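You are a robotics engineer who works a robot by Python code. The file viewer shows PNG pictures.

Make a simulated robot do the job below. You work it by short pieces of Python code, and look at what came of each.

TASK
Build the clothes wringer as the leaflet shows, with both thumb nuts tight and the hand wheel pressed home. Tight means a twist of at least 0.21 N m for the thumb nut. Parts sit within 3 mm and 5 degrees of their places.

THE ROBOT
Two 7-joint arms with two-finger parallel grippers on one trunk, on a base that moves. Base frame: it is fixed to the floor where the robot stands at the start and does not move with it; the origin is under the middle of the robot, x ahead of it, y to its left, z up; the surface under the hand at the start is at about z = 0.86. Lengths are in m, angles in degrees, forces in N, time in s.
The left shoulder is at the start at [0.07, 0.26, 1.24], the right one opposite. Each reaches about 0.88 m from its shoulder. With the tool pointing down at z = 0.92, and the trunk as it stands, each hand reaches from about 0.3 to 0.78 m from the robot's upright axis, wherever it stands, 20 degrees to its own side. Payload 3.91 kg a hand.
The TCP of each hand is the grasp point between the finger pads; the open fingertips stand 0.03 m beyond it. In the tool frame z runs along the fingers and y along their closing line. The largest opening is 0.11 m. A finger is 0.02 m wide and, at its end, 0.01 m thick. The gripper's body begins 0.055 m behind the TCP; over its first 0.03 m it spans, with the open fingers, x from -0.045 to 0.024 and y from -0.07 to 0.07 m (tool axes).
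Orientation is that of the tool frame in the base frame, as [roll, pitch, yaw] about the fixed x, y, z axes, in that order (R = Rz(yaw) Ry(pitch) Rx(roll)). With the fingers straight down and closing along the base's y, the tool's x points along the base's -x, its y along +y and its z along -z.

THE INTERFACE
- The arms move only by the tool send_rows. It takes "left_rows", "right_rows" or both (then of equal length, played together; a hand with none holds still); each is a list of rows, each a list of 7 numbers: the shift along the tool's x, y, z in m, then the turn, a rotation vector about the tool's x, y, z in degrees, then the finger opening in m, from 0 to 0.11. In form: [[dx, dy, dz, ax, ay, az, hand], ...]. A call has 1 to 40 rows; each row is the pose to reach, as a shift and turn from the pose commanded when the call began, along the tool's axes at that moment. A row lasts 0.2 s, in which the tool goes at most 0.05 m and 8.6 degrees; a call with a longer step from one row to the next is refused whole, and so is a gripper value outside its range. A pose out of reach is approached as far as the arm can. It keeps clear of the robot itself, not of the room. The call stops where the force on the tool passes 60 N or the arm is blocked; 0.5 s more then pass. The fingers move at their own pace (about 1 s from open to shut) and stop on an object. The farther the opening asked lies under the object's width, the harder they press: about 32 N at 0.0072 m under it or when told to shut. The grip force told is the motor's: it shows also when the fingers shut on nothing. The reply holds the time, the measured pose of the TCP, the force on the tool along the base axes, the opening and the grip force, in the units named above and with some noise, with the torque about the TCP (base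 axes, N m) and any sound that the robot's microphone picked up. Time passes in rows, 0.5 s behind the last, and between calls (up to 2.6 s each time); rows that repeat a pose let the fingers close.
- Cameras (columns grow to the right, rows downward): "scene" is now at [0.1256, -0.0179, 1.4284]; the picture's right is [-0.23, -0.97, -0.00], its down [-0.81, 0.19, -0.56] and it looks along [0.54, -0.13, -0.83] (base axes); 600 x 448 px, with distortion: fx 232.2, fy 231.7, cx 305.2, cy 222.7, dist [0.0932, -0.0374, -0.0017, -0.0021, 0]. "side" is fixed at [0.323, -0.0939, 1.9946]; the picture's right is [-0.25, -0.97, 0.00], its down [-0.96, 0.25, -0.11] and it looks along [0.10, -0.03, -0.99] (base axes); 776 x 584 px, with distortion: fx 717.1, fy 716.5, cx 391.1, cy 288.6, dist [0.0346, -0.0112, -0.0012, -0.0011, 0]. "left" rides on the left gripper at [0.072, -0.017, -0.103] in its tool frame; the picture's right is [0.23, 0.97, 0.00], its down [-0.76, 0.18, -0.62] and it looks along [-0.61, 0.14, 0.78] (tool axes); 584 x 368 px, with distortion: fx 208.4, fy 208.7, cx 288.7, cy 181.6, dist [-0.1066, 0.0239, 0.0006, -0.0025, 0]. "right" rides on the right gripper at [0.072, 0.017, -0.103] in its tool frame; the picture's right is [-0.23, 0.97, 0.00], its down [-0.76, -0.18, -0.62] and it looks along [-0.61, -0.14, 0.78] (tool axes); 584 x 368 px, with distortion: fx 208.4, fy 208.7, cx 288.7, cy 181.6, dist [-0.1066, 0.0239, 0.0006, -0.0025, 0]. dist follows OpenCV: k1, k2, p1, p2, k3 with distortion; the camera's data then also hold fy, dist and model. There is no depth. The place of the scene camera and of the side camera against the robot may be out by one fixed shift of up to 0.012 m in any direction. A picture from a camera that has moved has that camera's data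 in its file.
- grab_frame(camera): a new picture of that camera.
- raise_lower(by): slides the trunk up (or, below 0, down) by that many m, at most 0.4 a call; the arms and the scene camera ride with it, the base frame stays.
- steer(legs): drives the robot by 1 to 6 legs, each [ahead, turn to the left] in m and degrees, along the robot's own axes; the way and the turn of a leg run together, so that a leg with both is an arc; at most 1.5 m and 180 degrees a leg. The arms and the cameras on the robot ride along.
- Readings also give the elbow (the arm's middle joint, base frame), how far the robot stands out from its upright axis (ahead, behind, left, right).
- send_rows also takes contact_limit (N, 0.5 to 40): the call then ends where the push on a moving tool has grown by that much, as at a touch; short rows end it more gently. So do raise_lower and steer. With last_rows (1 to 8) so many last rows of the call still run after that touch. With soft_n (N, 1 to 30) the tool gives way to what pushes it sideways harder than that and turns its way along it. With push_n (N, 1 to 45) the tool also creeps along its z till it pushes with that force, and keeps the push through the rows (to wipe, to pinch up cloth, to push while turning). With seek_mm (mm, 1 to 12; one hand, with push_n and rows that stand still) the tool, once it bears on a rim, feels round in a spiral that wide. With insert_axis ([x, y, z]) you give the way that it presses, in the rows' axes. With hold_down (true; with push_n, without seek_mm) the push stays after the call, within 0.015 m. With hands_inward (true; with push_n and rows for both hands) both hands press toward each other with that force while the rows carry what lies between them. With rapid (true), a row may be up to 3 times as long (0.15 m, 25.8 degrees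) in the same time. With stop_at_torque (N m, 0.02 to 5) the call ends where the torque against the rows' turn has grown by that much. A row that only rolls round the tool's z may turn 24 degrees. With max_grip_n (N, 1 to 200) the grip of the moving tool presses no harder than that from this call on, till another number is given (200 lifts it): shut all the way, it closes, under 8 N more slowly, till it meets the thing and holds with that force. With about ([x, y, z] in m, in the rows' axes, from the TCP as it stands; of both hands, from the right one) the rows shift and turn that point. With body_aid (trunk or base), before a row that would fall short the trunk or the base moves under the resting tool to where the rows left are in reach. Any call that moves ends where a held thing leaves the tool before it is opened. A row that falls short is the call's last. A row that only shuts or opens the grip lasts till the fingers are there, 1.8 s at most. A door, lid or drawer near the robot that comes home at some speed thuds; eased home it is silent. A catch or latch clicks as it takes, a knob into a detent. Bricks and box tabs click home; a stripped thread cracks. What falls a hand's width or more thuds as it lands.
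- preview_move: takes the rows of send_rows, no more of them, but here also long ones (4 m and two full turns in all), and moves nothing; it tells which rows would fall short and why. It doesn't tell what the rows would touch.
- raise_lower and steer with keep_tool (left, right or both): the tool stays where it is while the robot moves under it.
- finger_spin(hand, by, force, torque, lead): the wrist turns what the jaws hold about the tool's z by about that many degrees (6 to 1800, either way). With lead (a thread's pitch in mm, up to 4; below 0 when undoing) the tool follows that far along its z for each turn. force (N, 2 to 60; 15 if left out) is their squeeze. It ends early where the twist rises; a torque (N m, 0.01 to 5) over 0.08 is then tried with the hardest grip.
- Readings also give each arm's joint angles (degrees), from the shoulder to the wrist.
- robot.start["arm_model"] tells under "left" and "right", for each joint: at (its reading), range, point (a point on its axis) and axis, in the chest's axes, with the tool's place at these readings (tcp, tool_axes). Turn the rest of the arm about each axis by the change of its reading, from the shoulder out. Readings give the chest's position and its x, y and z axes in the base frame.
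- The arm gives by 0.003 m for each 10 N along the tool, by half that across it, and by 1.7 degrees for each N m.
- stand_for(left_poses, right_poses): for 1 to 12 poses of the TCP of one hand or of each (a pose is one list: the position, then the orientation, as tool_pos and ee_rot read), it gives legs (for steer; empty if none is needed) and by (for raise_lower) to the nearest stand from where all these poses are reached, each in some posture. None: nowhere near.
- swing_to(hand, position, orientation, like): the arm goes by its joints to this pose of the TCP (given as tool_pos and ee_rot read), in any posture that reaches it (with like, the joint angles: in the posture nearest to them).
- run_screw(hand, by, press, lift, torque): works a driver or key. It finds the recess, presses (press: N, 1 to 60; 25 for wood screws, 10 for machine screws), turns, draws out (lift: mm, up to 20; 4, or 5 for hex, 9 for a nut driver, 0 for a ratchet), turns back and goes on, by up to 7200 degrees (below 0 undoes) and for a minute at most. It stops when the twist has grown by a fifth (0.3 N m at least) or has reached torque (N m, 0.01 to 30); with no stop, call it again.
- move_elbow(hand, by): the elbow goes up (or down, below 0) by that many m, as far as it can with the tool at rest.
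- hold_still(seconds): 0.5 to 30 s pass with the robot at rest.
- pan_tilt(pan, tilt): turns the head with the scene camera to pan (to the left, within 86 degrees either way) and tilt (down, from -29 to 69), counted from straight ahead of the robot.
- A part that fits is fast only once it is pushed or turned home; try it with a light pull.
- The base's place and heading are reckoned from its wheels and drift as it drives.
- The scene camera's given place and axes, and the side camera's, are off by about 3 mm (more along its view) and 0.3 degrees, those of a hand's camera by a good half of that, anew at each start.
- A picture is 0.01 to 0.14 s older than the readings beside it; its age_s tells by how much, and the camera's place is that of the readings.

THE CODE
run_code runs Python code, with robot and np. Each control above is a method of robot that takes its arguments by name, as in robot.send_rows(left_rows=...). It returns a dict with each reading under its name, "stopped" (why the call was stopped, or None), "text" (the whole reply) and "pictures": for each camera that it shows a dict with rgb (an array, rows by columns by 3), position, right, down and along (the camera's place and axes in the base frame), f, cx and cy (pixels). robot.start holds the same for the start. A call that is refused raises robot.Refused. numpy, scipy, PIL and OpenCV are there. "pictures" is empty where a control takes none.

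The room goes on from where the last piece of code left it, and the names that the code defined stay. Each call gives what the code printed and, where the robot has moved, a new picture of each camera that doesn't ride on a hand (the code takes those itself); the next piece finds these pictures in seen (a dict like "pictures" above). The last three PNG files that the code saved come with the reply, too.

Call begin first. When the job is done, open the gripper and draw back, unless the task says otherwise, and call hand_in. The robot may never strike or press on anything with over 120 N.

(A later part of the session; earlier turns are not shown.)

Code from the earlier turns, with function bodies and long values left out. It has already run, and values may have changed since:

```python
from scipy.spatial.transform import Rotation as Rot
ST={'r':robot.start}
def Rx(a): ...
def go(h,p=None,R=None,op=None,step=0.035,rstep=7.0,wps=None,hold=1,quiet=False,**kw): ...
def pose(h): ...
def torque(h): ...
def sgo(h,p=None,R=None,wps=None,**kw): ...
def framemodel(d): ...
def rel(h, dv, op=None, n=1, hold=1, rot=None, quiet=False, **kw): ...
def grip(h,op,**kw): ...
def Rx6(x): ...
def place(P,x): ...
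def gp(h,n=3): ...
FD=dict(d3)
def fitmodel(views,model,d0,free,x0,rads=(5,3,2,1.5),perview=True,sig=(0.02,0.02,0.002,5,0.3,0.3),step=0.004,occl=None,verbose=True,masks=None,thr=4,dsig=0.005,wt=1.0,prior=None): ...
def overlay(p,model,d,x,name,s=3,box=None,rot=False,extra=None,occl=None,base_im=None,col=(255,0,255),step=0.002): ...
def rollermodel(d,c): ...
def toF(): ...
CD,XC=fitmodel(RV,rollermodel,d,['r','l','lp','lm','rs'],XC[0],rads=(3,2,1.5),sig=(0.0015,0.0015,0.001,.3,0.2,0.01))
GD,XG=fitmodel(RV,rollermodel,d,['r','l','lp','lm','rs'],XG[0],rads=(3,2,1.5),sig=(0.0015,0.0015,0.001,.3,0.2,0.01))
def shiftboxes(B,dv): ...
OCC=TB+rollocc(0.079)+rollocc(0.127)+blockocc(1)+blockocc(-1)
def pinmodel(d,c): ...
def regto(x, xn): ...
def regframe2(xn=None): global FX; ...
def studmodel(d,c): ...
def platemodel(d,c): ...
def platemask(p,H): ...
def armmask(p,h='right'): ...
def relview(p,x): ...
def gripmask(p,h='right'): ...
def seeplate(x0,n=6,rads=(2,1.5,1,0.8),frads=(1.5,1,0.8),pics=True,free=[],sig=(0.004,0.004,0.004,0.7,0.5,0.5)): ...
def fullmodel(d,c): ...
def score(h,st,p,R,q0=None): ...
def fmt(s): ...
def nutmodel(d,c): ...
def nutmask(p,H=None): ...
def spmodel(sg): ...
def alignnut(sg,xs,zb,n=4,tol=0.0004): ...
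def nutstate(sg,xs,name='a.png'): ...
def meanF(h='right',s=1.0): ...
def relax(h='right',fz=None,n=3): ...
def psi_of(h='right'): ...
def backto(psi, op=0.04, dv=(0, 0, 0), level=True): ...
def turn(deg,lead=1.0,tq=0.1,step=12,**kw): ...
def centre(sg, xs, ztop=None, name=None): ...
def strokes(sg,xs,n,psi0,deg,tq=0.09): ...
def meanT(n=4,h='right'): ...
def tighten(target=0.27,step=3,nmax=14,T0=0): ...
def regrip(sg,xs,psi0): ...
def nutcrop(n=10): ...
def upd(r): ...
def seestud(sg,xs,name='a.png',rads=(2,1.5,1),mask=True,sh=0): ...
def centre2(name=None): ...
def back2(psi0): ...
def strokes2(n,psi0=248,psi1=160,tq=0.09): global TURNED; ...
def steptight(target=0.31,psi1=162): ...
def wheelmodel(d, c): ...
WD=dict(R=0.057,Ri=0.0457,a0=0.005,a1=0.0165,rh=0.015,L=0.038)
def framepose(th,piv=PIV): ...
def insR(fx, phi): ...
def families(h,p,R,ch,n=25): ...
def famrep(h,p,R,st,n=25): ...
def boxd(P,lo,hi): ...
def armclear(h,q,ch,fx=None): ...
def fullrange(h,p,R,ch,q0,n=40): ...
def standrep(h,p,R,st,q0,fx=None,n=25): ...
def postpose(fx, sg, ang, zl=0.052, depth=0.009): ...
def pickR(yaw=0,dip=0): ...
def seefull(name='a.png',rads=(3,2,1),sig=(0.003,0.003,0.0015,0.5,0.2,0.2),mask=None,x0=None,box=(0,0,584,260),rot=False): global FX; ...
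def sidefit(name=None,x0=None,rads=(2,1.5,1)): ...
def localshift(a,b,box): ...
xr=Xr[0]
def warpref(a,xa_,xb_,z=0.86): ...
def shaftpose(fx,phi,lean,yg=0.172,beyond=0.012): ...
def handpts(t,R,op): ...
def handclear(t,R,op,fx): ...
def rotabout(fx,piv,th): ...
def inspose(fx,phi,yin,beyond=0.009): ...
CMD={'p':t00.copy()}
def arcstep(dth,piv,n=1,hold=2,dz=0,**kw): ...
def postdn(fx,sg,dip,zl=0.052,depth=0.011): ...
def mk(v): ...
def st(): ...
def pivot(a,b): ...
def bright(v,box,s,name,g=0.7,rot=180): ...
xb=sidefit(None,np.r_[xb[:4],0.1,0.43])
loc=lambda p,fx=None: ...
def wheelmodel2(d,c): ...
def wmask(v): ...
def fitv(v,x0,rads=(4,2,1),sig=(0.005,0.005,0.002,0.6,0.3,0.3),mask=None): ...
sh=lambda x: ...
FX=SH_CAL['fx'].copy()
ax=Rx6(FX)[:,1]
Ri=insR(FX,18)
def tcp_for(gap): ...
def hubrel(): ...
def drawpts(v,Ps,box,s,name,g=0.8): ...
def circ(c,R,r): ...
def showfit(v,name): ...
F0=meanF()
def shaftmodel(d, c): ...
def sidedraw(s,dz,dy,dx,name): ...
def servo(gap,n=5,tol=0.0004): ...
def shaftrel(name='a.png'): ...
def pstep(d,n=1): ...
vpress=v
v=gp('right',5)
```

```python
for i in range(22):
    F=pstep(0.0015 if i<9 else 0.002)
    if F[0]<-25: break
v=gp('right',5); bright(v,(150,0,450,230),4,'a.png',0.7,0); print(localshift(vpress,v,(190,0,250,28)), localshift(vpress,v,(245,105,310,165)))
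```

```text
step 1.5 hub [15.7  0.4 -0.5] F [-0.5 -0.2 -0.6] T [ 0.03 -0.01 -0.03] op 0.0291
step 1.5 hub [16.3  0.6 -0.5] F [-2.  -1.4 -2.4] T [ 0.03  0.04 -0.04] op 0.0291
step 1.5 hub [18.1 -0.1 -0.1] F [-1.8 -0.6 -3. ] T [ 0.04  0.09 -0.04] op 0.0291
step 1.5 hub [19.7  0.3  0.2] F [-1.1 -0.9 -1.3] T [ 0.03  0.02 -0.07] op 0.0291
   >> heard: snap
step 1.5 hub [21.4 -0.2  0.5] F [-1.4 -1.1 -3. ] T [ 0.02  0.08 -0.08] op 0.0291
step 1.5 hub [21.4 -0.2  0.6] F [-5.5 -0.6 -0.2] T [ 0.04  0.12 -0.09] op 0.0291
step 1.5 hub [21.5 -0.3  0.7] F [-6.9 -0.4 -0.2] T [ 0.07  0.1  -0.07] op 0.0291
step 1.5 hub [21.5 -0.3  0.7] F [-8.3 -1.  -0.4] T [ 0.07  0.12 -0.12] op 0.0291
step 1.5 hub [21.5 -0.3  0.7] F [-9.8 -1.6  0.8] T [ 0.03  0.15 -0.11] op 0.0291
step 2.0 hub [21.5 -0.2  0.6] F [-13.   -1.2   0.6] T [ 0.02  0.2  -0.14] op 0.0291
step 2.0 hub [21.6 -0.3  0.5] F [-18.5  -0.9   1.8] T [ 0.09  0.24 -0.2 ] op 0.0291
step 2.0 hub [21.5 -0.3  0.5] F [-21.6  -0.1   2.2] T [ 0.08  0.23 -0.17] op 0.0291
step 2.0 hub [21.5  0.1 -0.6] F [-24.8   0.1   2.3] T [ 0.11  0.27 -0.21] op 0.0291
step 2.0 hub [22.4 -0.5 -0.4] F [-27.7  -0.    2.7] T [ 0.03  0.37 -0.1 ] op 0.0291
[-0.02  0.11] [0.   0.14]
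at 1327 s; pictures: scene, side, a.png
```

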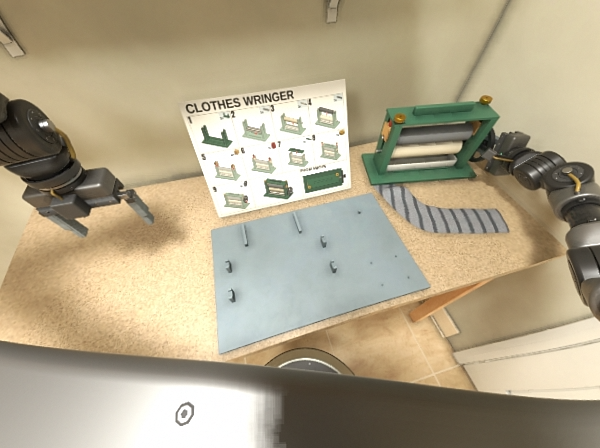

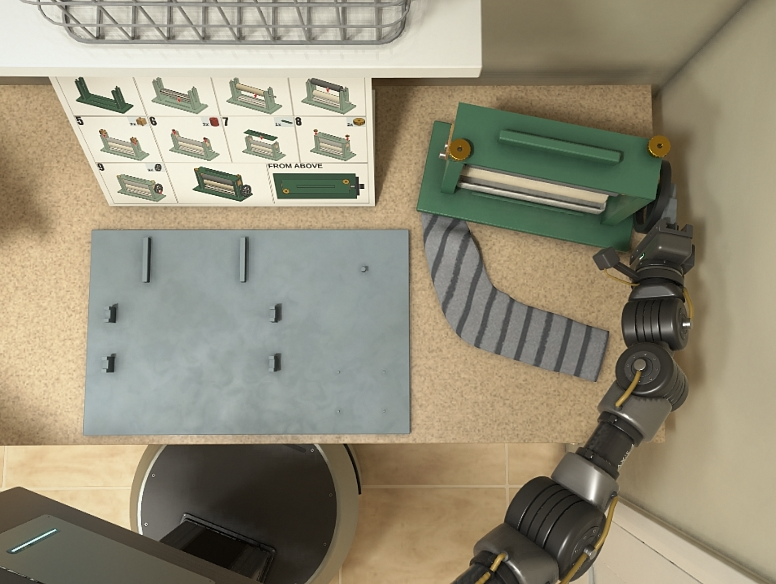

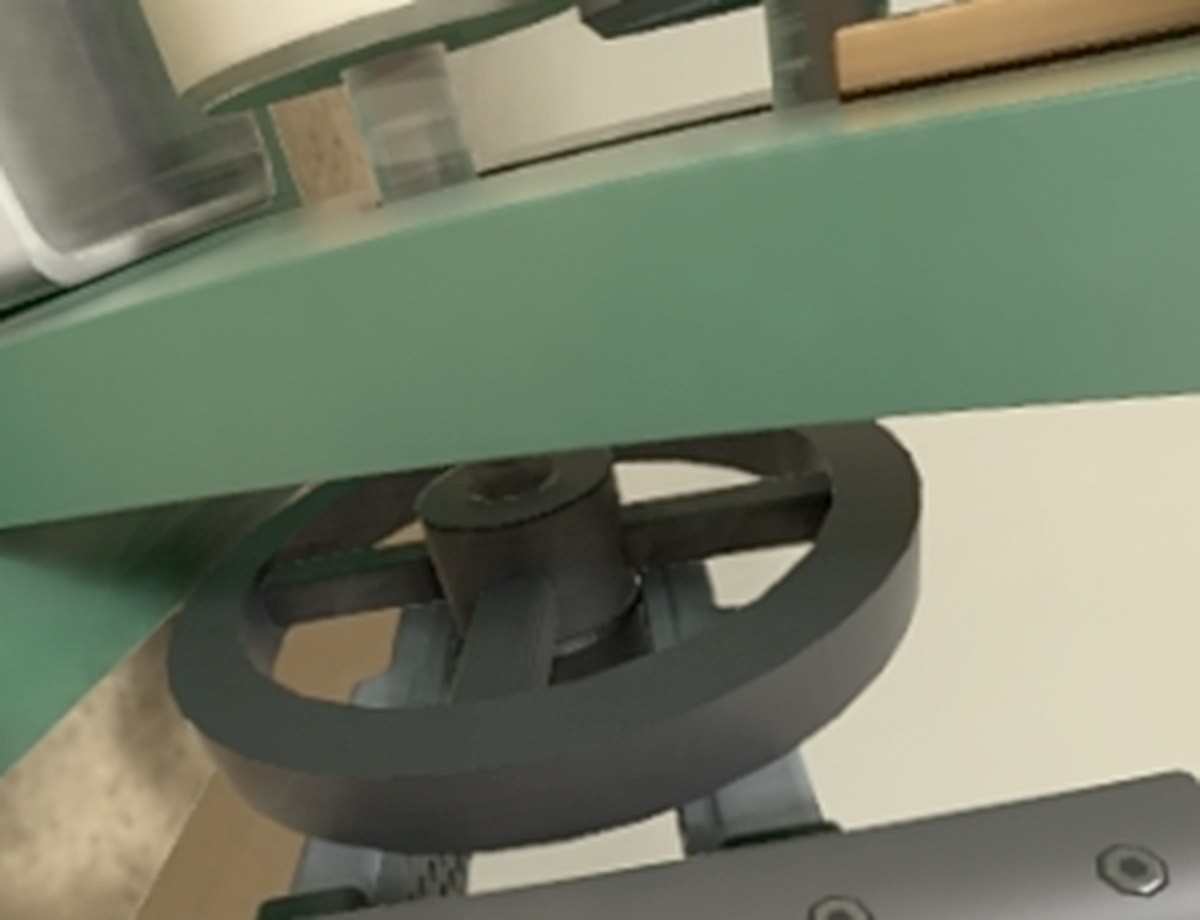

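```python
F=pstep(-0.011,n=4)
for i in range(5):
    if F[0]>-4.5: break
    F=pstep(-min(0.003,(-F[0]-2.5)/2000))
grip('right',0.045); print(np.round(Ri.T@meanF(),1),hubrel())
v=gp('right',5); bright(v,(150,0,450,230),4,'a.png',0.7,0)
rel('right',-0.004*ax,n=2,hold=1,quiet=True); print(hubrel())
r=rel('right',-0.085*Ri[:,2],n=14,hold=1,contact_limit=3)
v=gp('right',5); bright(v,(100,0,450,230),4,'b.png',0.7,0)
```

```text
step -11.0 hub [22.4 -0.4 -0.4] F [-10.1  -1.9  -1.9] T [ 0.02  0.02 -0.03] op 0.0291
step -3.0 hub [22.5 -0.3 -0.3] F [-4.3 -1.8 -2.7] T [ 0.07 -0.05  0.02] op 0.0291
[r] p=[ 0.5657 -0.41    0.9456] z=[ 0.93  -0.196 -0.311] x=[0.207 0.978 0.   ] F=[ 0.1 -0.5  0.2] T=[-0.02 -0.01  0.02] op=0.0451 gf=0.0 el=[ 0.14 -0.21  1.06] q=[ 50  36 -25  41 -27   1 128] {'wall': 0.046, 'table': 0.029}  
[-0.2 -0.3  0.3] (array([21.5, -0.3, -1.7]), array([ 0.1 , -0.35,  0.12]))
(array([21.4,  1.1, -0.2]), array([-0.  ,  0.12, -0.04]))
[r] p=[ 0.4894 -0.3943  0.9722] z=[ 0.931 -0.19  -0.311] x=[ 0.2   0.98 -0.  ] F=[-0.5 -0.3  0.1] T=[-0.01  0.02 -0.03] op=0.0451 gf=0.0 el=[ 0.04 -0.23  1.03] q=[ 33  46 -15  70 -30  -8 138]
at 1337 s; pictures: scene, side, a.png, b.png
```

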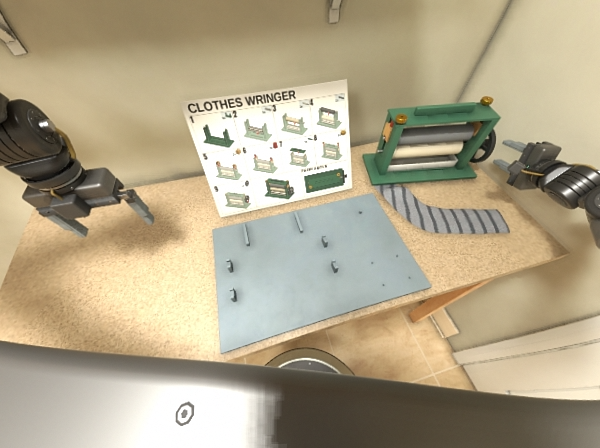

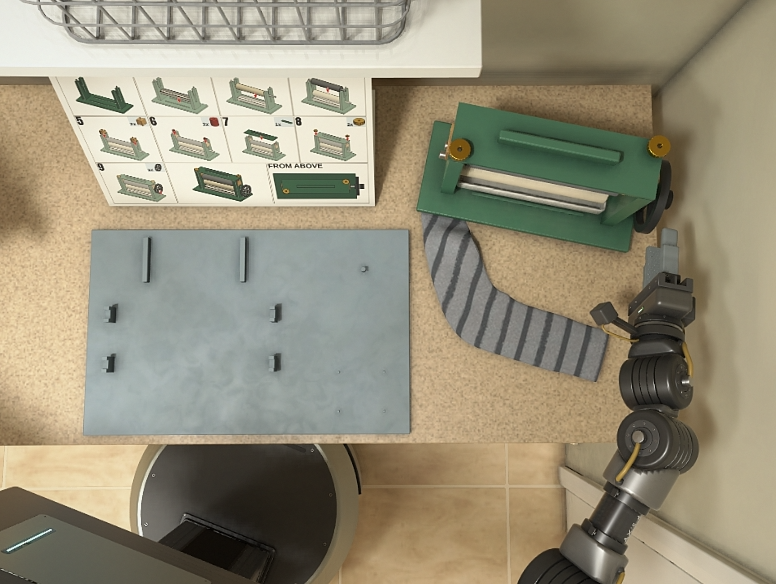

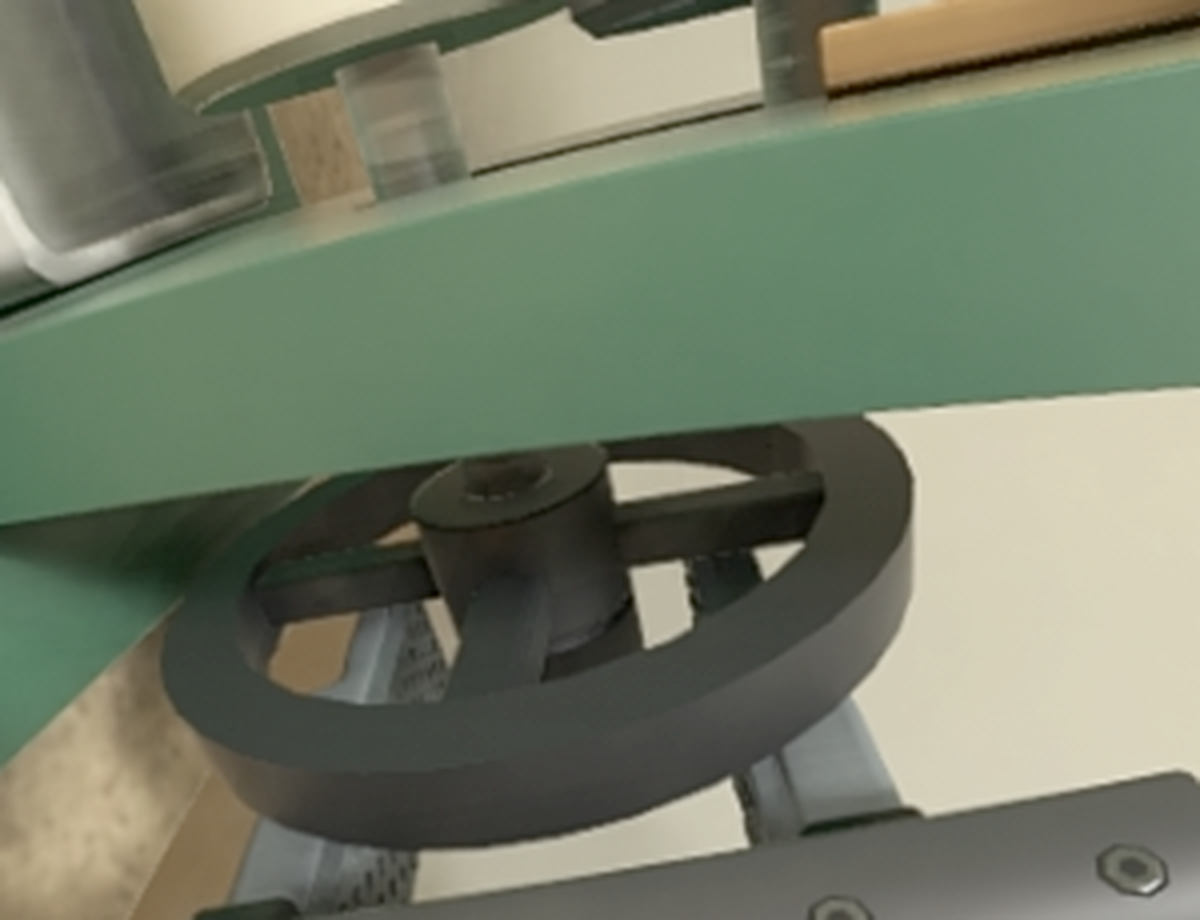

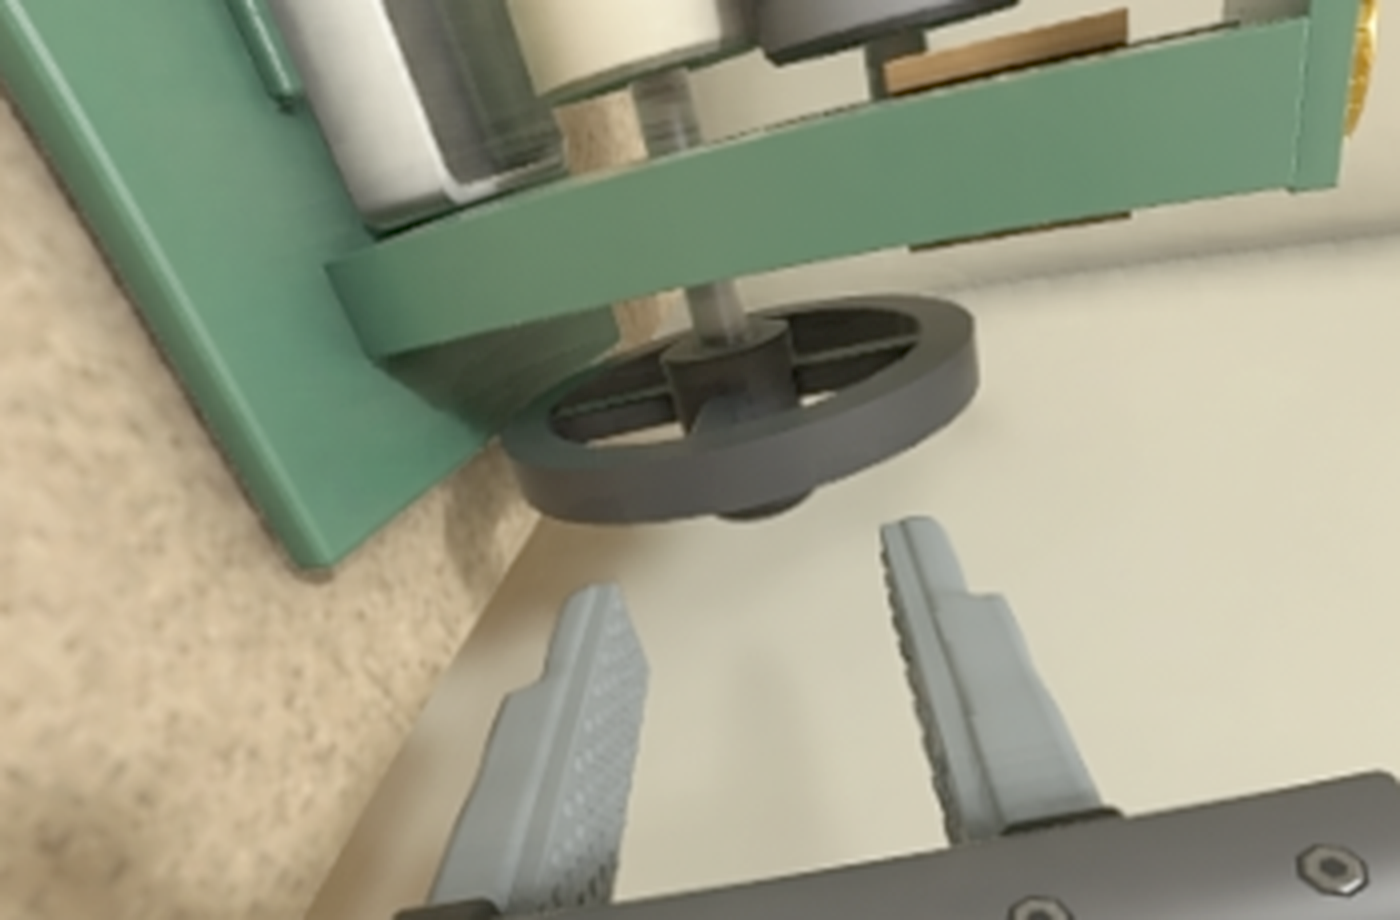

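```python
print(OCC)
full=np.full((368,584),255,np.uint8)
xf=fitv(v,FX,mask=full); print(np.round(xf,4))
def rollerfit(v,fx,D,z,y0,name=None,base_im=None,box=(100,0,450,230),s=4,rot=False,rads=(4,2,1.5)):
    xr_=np.r_[place([0,y0,z],fx),fx[3:]]; oc=shiftboxes(framemodel(FD)[1],np.array([0,-y0,-z]))
    d,X=fitmodel([v],rollermodel,D,[],xr_,rads=rads,sig=(0.001,0.004,0.001,0.1,0.1,0.01),occl=oc,verbose=False,step=0.002)
    l=Rx6(fx).T@(X[0][:3]-fx[:3]); print('roller in frame',np.round(l*1000,1))
    im=overlay(v,rollermodel,D,X[0],name,s,box=box,base_im=base_im,rot=rot,col=(255,0,0),step=0.002,occl=oc); return l,im
im=overlay(v,fullmodel,FD,xf,None,4,box=(100,0,450,230),occl=OCC,step=0.003)
lc,im=rollerfit(v,xf,CD,0.0786,0.007,None,im); lg,im=rollerfit(v,xf,GD,0.1268,0.003,None,im)
Rwh=Rx6(xf)@Rx(90); xw=np.r_[place([0,-0.158,0.0786],xf),Rot.from_matrix(Rwh).as_euler('ZXY',degrees=True)]
print(Rx6(xw)[:,2])
WD3=dict(WD,a0=0.0061,a1=0.0182,rh=0.0152)
d,X=fitmodel([v],wheelmodel,WD3,[],xw,rads=(4,2,1),sig=(0.001,0.003,0.001,0.5,0.5,0.5),step=0.002)
print('wheel in frame',np.round(Rx6(xf).T@(X[0][:3]-xf[:3])*1000,1),np.round(Rx6(xf).T@Rx6(X[0])[:,2],3))
overlay(v,wheelmodel,WD3,X[0],'a.png',4,box=(100,0,450,230),base_im=im,col=(0,255,255),step=0.003)
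```

```text
[([-0.027, -0.1165, 0.012], [0.027, 0.1165, 0.0404]), ([-0.017, -0.112, 0.062], [0.017, 0.112, 0.096]), ([-0.023, -0.112, 0.07], [0.023, 0.112, 0.088]), ([-0.009, -0.112, 0.056], [0.009, 0.112, 0.10200000000000001]), ([-0.005, -0.183, 0.074], [0.005, 0.146, 0.084]), ([-0.017, -0.112, 0.11], [0.017, 0.112, 0.14400000000000002]), ([-0.023, -0.112, 0.11800000000000001], [0.023, 0.112, 0.136]), ([-0.009, -0.112, 0.10400000000000001], [0.009, 0.112, 0.15]), ([-0.005, -0.183, 0.122], [0.005, 0.146, 0.132]), ([-0.0212, 0.11415064957740281, 0.127], [0.0212, 0.14435064957740282, 0.164]), ([-0.0212, -0.14435064957740282, 0.127], [0.0212, -0.11415064957740281, 0.164])]
{} n [248] mad 0.17 [[  0.6189  -0.2287   0.8655 -11.8739  -0.2246   0.0689]]
[  0.6189  -0.2287   0.8655 -11.8739  -0.2246   0.0689]
roller in frame [ 0.2  7.  78.7]
roller in frame [  0.    2.6 126.6]
[-0.2058 -0.9786  0.0039]
{} n [221] mad 0.2 [[  0.5865  -0.3824   0.9433 -29.1671  89.3837  16.8348]]
wheel in frame [  -0.1 -157.4   77.2] [-0.008 -1.     0.006]
at 1337 s; pictures: a.png
```

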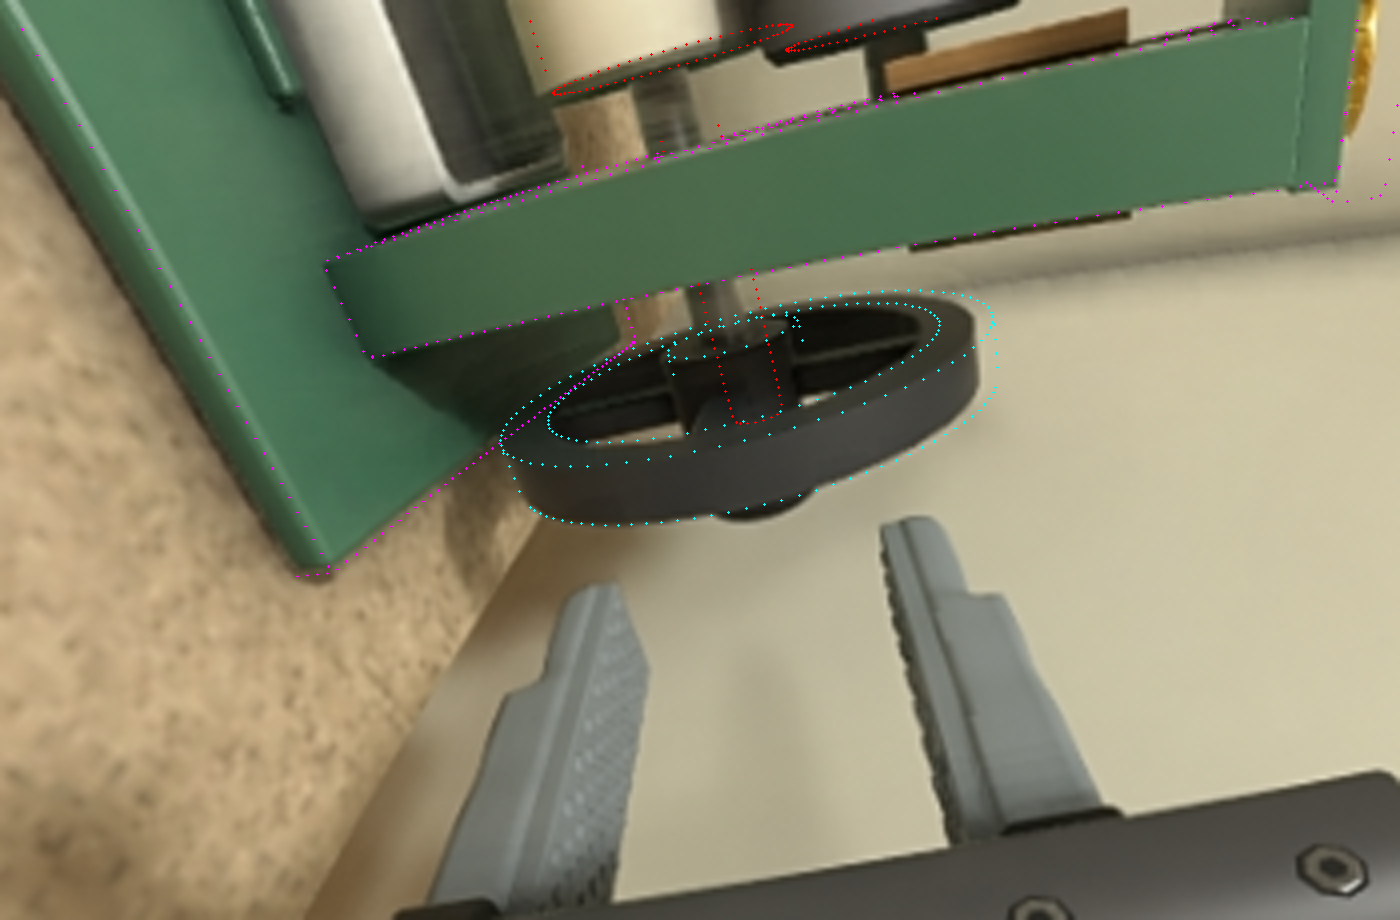

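```python
FX=np.array([0.6235,-0.2315,0.862,-11.65,0,0])
p,R0=pose('right')
t,R=postdn(FX,1,38); pre=t-0.07*R[:,2]
w0=(p-0.03*R0[:,2]+np.array([0,0.01,0.0]),R0)
w1=(np.array([0.46,-0.32,1.03]),R0)
w2=(np.array([0.47,-0.17,1.03]),R)
r=sgo('right',wps=[w0,w1,w2,(pre,R)],op=0.07)
v=gp('right',5); xf=fitv(v,FX,rads=(5,3,2,1),sig=(0.005,0.005,0.003,0.6,0.5,0.5),mask=full); print(np.round(xf,4))
bx=(60,20,400,250)
im=overlay(v,fullmodel,FD,xf,None,4,box=bx,occl=OCC,step=0.003)
lc,im=rollerfit(v,xf,CD,0.0786,0.007,None,im,bx); lg,im=rollerfit(v,xf,GD,0.1268,0.002,'a.png',im,bx,rot=True)
```

```text
[r] p=[ 0.5415 -0.0835  0.975 ] z=[ 0.772 -0.164 -0.614] x=[-0.601  0.128 -0.789] F=[-0.3 -0.2 -0.5] T=[ 0.   -0.05  0.03] op=0.0703 gf=0.1 el=[ 0.15 -0.2   1.05] q=[ 52  34 -48 103 -54 -58 100]   
{} n [457] mad 0.19 [[  0.6183  -0.2343   0.8619 -11.683   -0.4022   0.5283]]
[  0.6183  -0.2343   0.8619 -11.683   -0.4022   0.5283]
roller in frame [ 0.7  6.6 77.8]
roller in frame [  0.7   2.  125.8]
at 1342 s; pictures: scene, side, a.png
```

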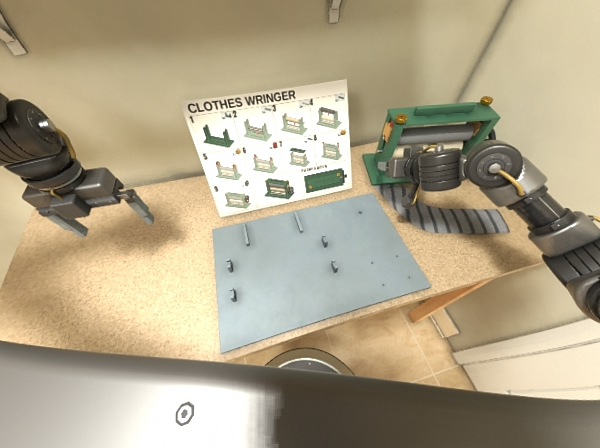

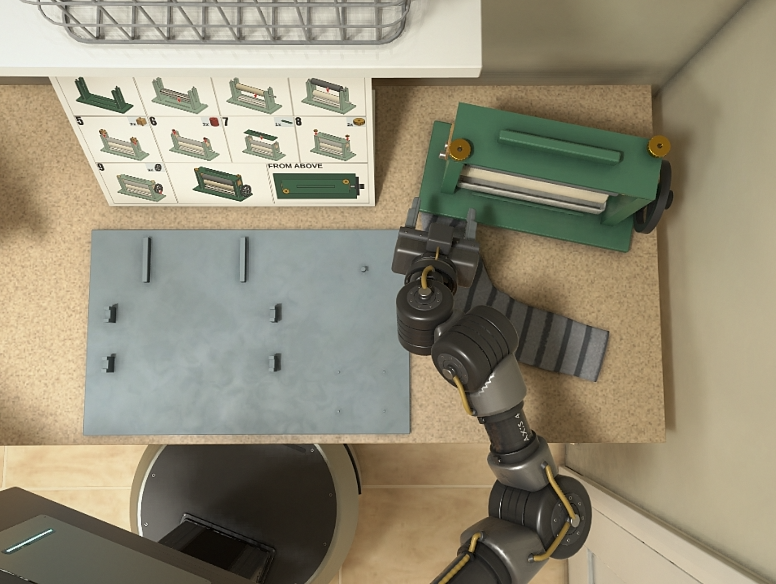

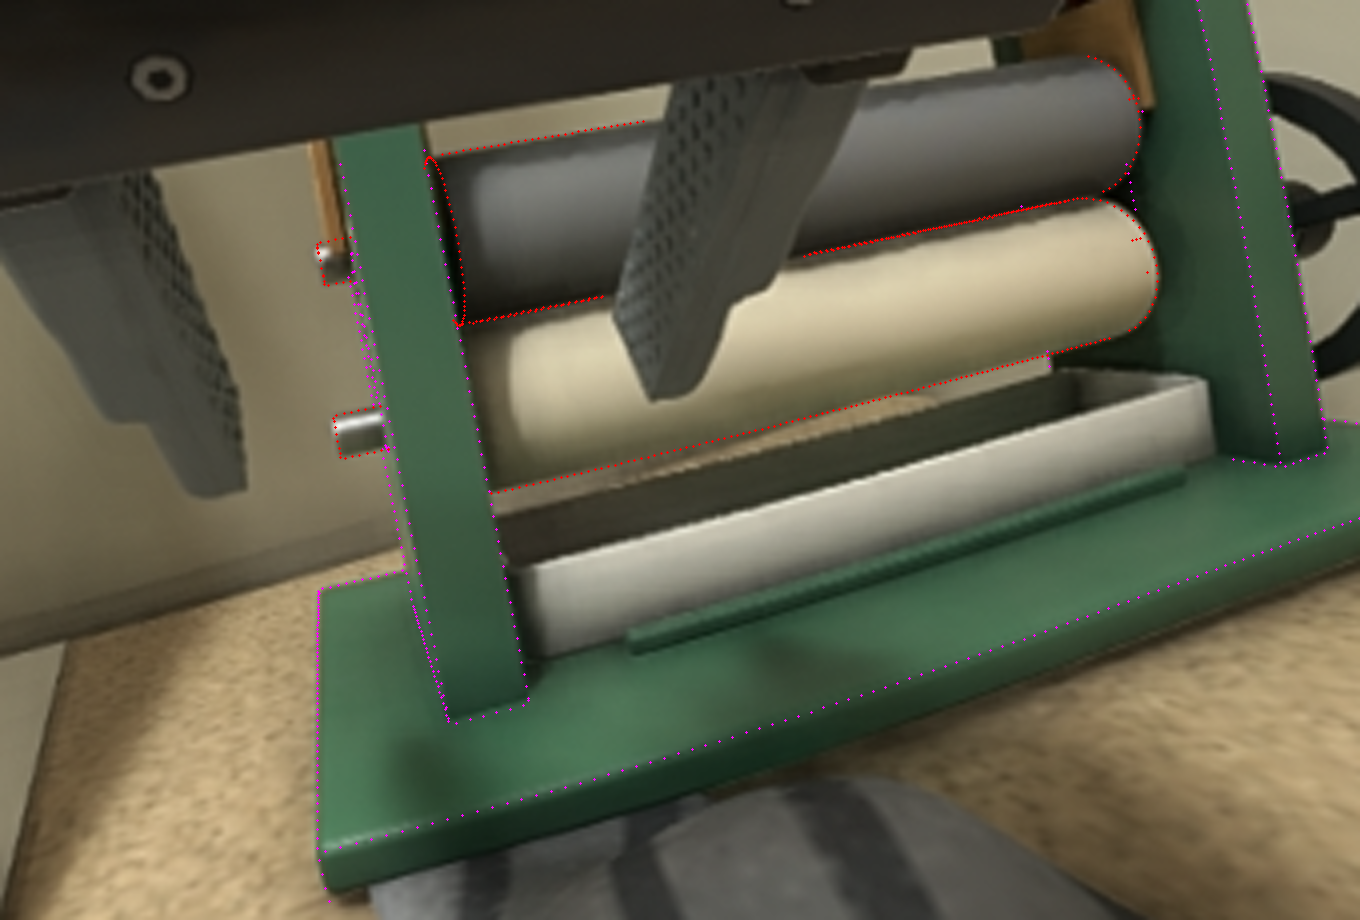

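```python
FX=np.r_[xf[:4],0,0]; FX[1]+=0.0018
t,R=postdn(FX,1,38,0.054,0.010)
r=go('right',t-0.03*R[:,2],R,op=0.032,step=0.01,quiet=True)
r=go('right',t,R,op=0.032,step=0.005,contact_limit=4,hold=2)
v2=gp('right',4); bright(v2,(180,130,460,340),4,'a.png',0.7,180)
grip('right',0.0); print(np.round(meanF(),1))
```

```text
[r] p=[ 0.5898 -0.0955  0.9349] z=[ 0.773 -0.158 -0.614] x=[-0.602  0.123 -0.789] F=[-1.2 -0.5 -0.1] T=[-0.04 -0.02  0.04] op=0.0322 gf=0.1 el=[ 0.17 -0.18  1.05] q=[ 52  30 -54  89 -36 -51  83]   
[r] p=[ 0.5916 -0.0947  0.9342] z=[ 0.773 -0.158 -0.614] x=[-0.602  0.123 -0.789] F=[0.6 1.4 0.5] T=[ 0.03 -0.    0.01] op=0.0199 gf=32.1 el=[ 0.17 -0.18  1.05] q=[ 52  30 -54  89 -36 -51  83]   
[ 0.1  1.9 -0.1]
at 1347 s; pictures: scene, side, a.png
```

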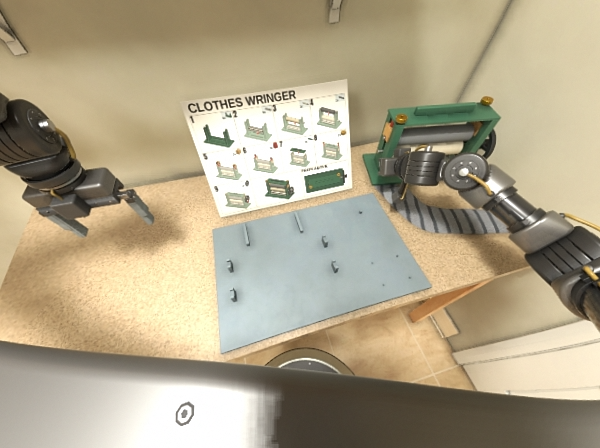

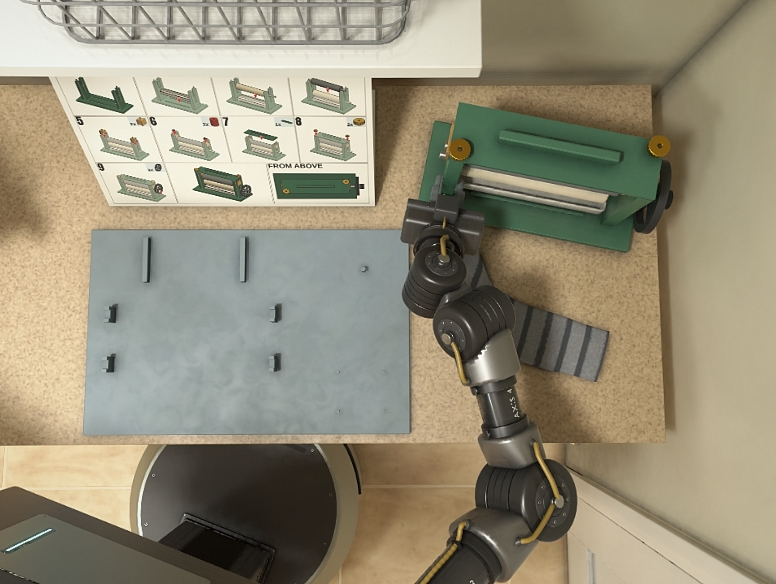

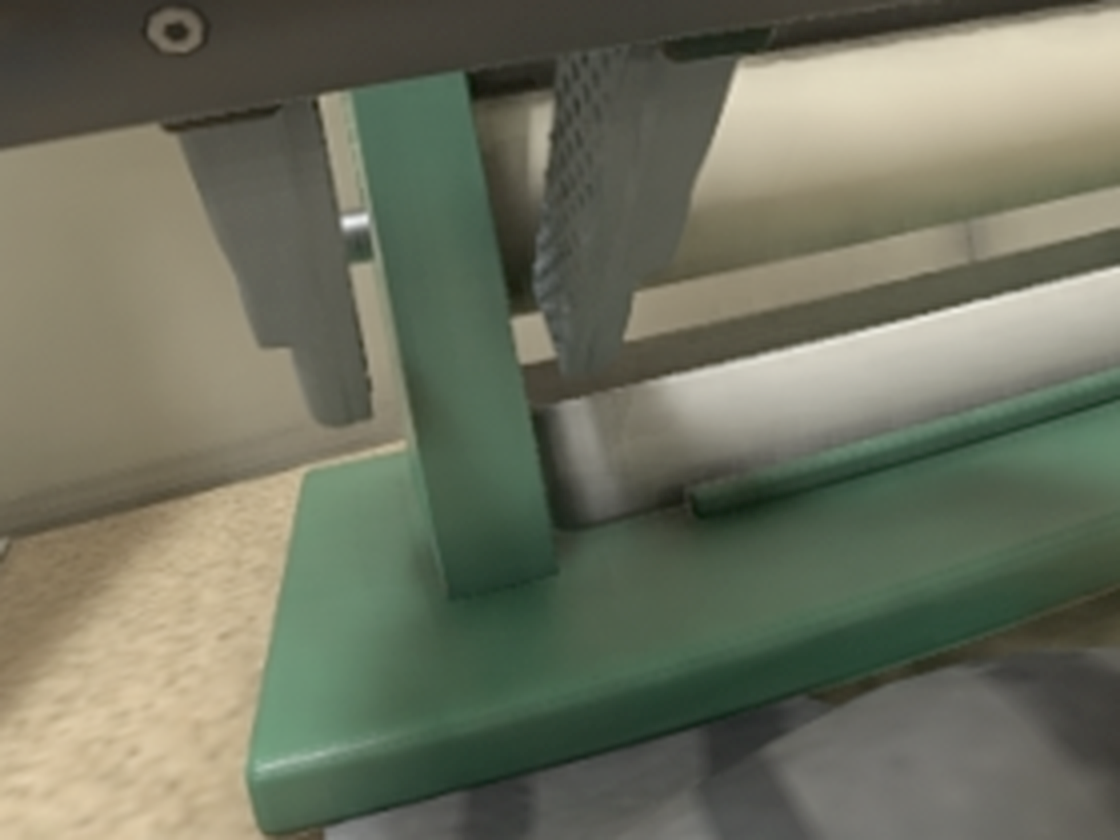

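```python
t00=pose('right')[0].copy(); CMD['p']=t00.copy()
xb=sidefit(None,xb); print('pivot so far',pivot(xr,xb),np.round(xb,4))
BR=place([0.066,-0.163,0],FX)[:2]; print(BR)
vg0=gp('right',3)
rel('right',[0,-0.003,0],hold=1,quiet=True); CMD['p']+=np.array([0,-0.003,0])
arcstep(-2.0,BR,n=4); F=st()
if F[0]<26:
    arcstep(-3.0,BR,n=6); F=st()
vg=gp('right',3); print('slip px',localshift(vg0,vg,(250,55,340,110)))
xb2=sidefit('b.png',rotabout(xb,BR,-3.8),rads=(8,4,2,1)); print(np.round(xb2,4),pivot(xb,xb2))
bright(vg,(100,130,584,368),3,'a.png',0.7,180)
```

```text
pivot so far [ 0.6621 -0.3885] [  0.6249  -0.2328   0.8588 -11.534    0.115    0.42  ]
[ 0.6499 -0.4055]
F [10.9  7.5 -0.3] T [-0.04 -0.01 -0.27] dp [-5.  -1.2  0.9] cmd [-10.7  -5.2   0. ] op 0.0199
F [9.2 6.6 0. ] T [ 0.06 -0.19 -0.13] dp [-21.7  -5.2  -0.1] cmd [-26.6  -9.2   0. ] op 0.0199
slip px [-0.5   1.35]
[ 0.6146 -0.236   0.8589 -7.7035 -0.0016  0.0533] [ 0.6675 -0.3884]
at 1352 s; pictures: scene, side, b.png, a.png
```

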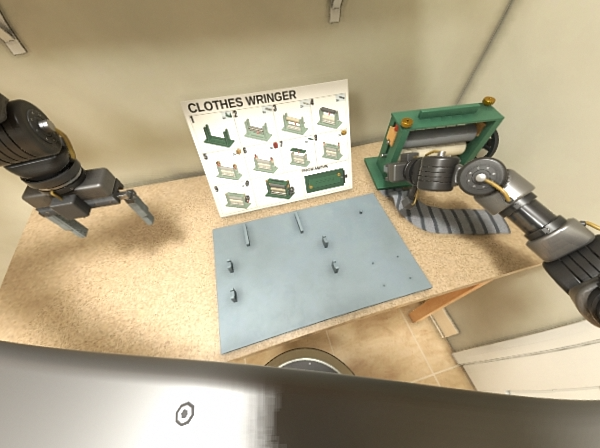

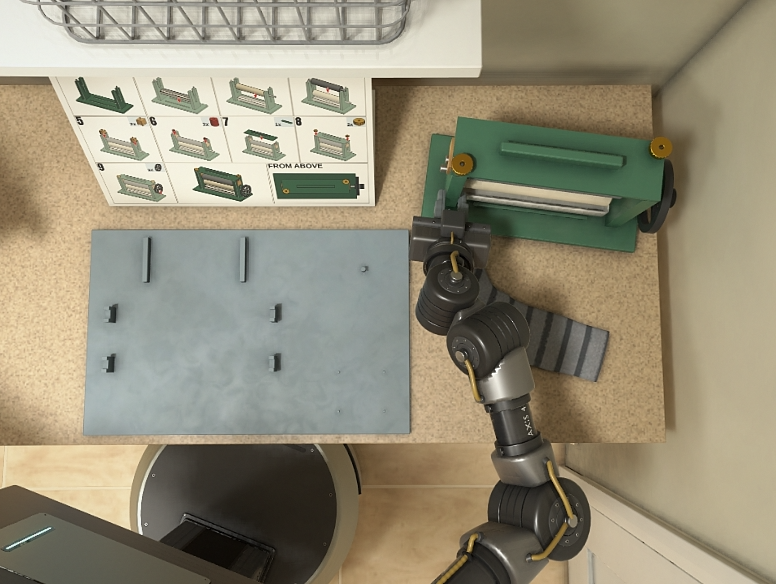

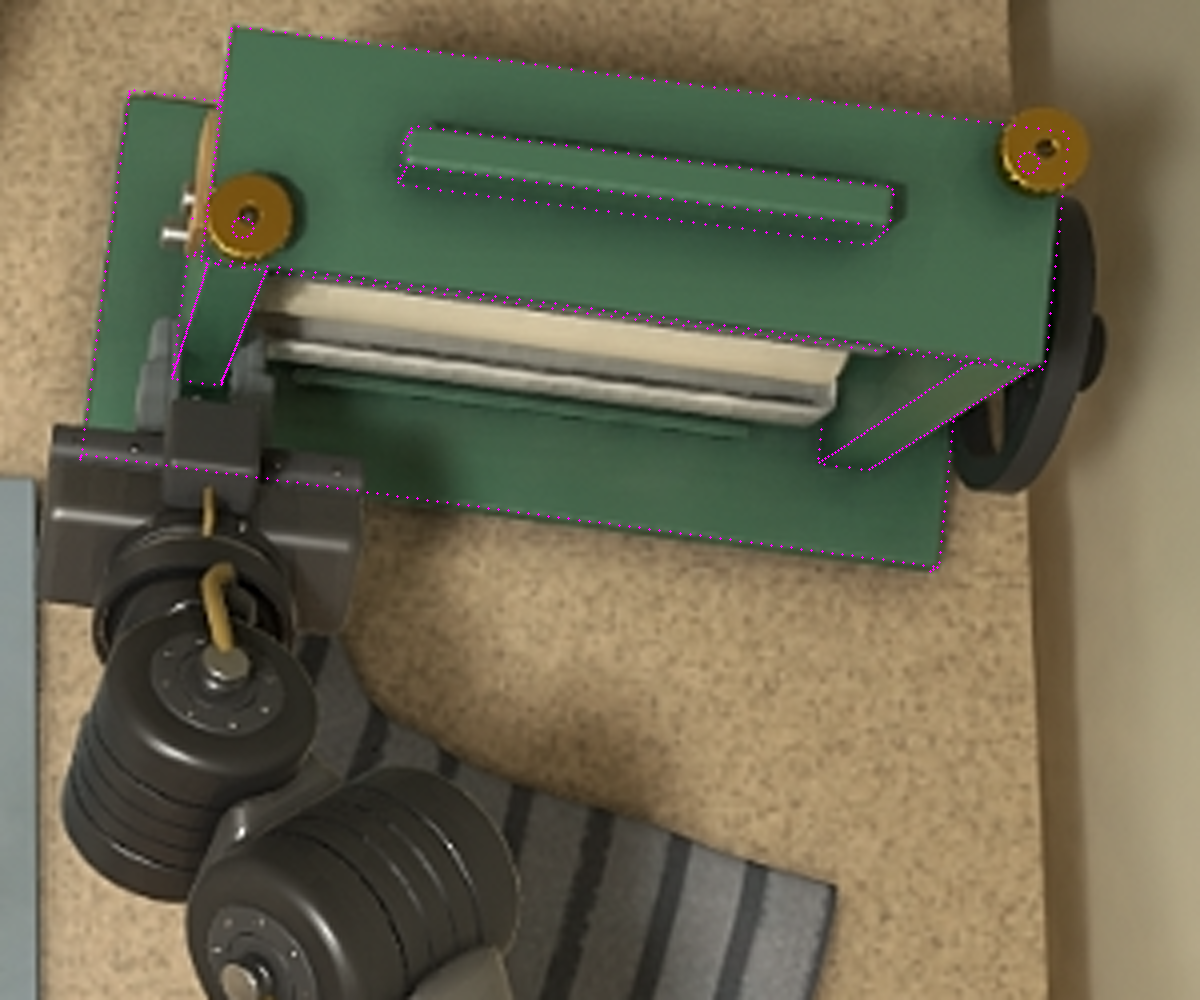

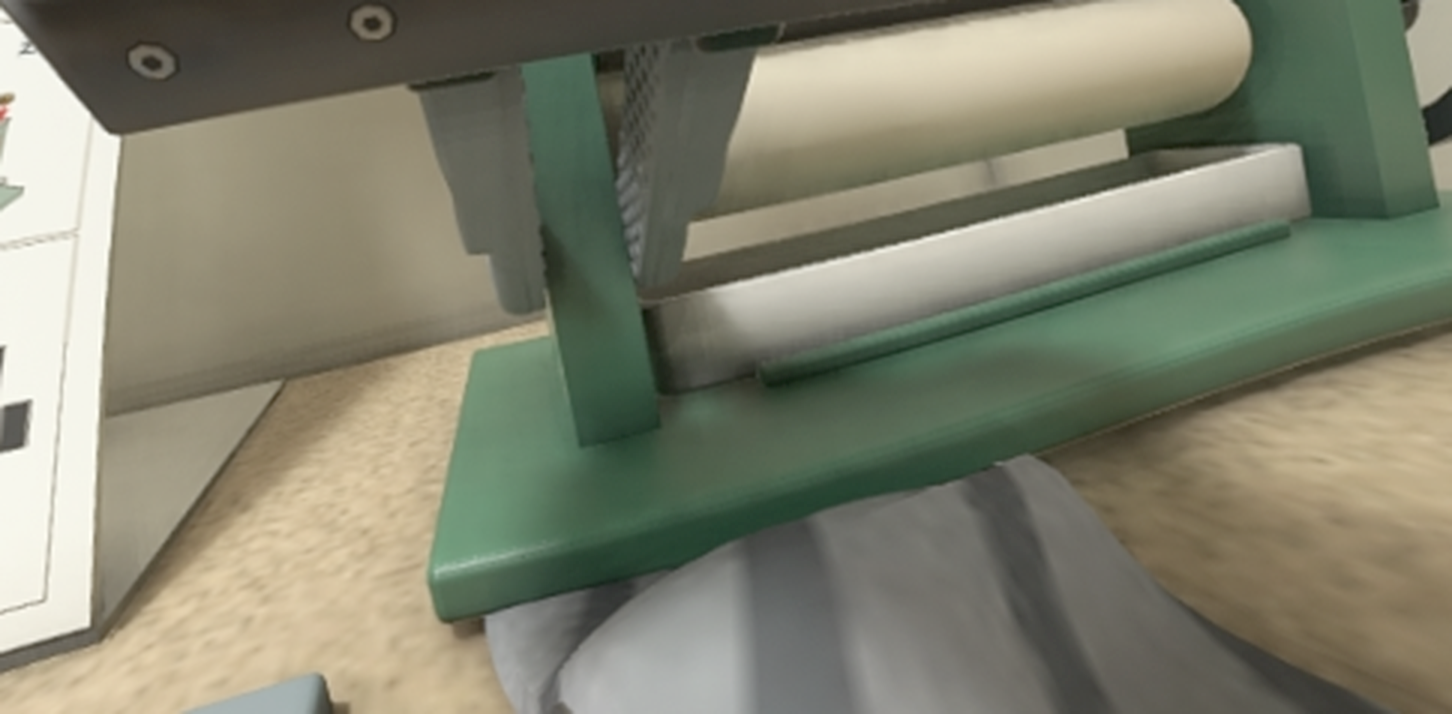

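```python
arcstep(-4.0,BR,n=8); F=st()
xb2=sidefit(None,rotabout(xb2,BR,-4.0),rads=(8,4,2,1)); print(np.round(xb2,4))
if F[0]<24:
    arcstep(-max(0,-xb2[3]-0.3),BR,n=7); F=st()
    xb2=sidefit('b.png',np.r_[xr[:2]+[0.001,0],xb2[2],-0.3,0.1,0.4],rads=(8,4,2,1)); print(np.round(xb2,4),np.round(xr,4))
vg=gp('right',3); bright(vg,(100,130,584,368),3,'a.png',0.7,180)
```

```text
F [11.7  9.3 -0. ] T [ 0.17 -0.07 -0.21] dp [-41.8 -12.    0.1] cmd [-47.4 -15.9   0. ] op 0.0199
[ 0.6034 -0.2395  0.859  -3.7797  0.0053  0.0049]
F [10.4 11.1  0. ] T [ 0.08 -0.11 -0.33] dp [-59.6 -17.4   0.2] cmd [-65.1 -22.9   0. ] op 0.0199
[ 0.5933 -0.2423  0.8591 -0.3628  0.1127  0.4065] [ 0.5947 -0.2433  0.8582 -0.0953  0.0979  0.4475]
at 1358 s; pictures: scene, side, b.png, a.png
```

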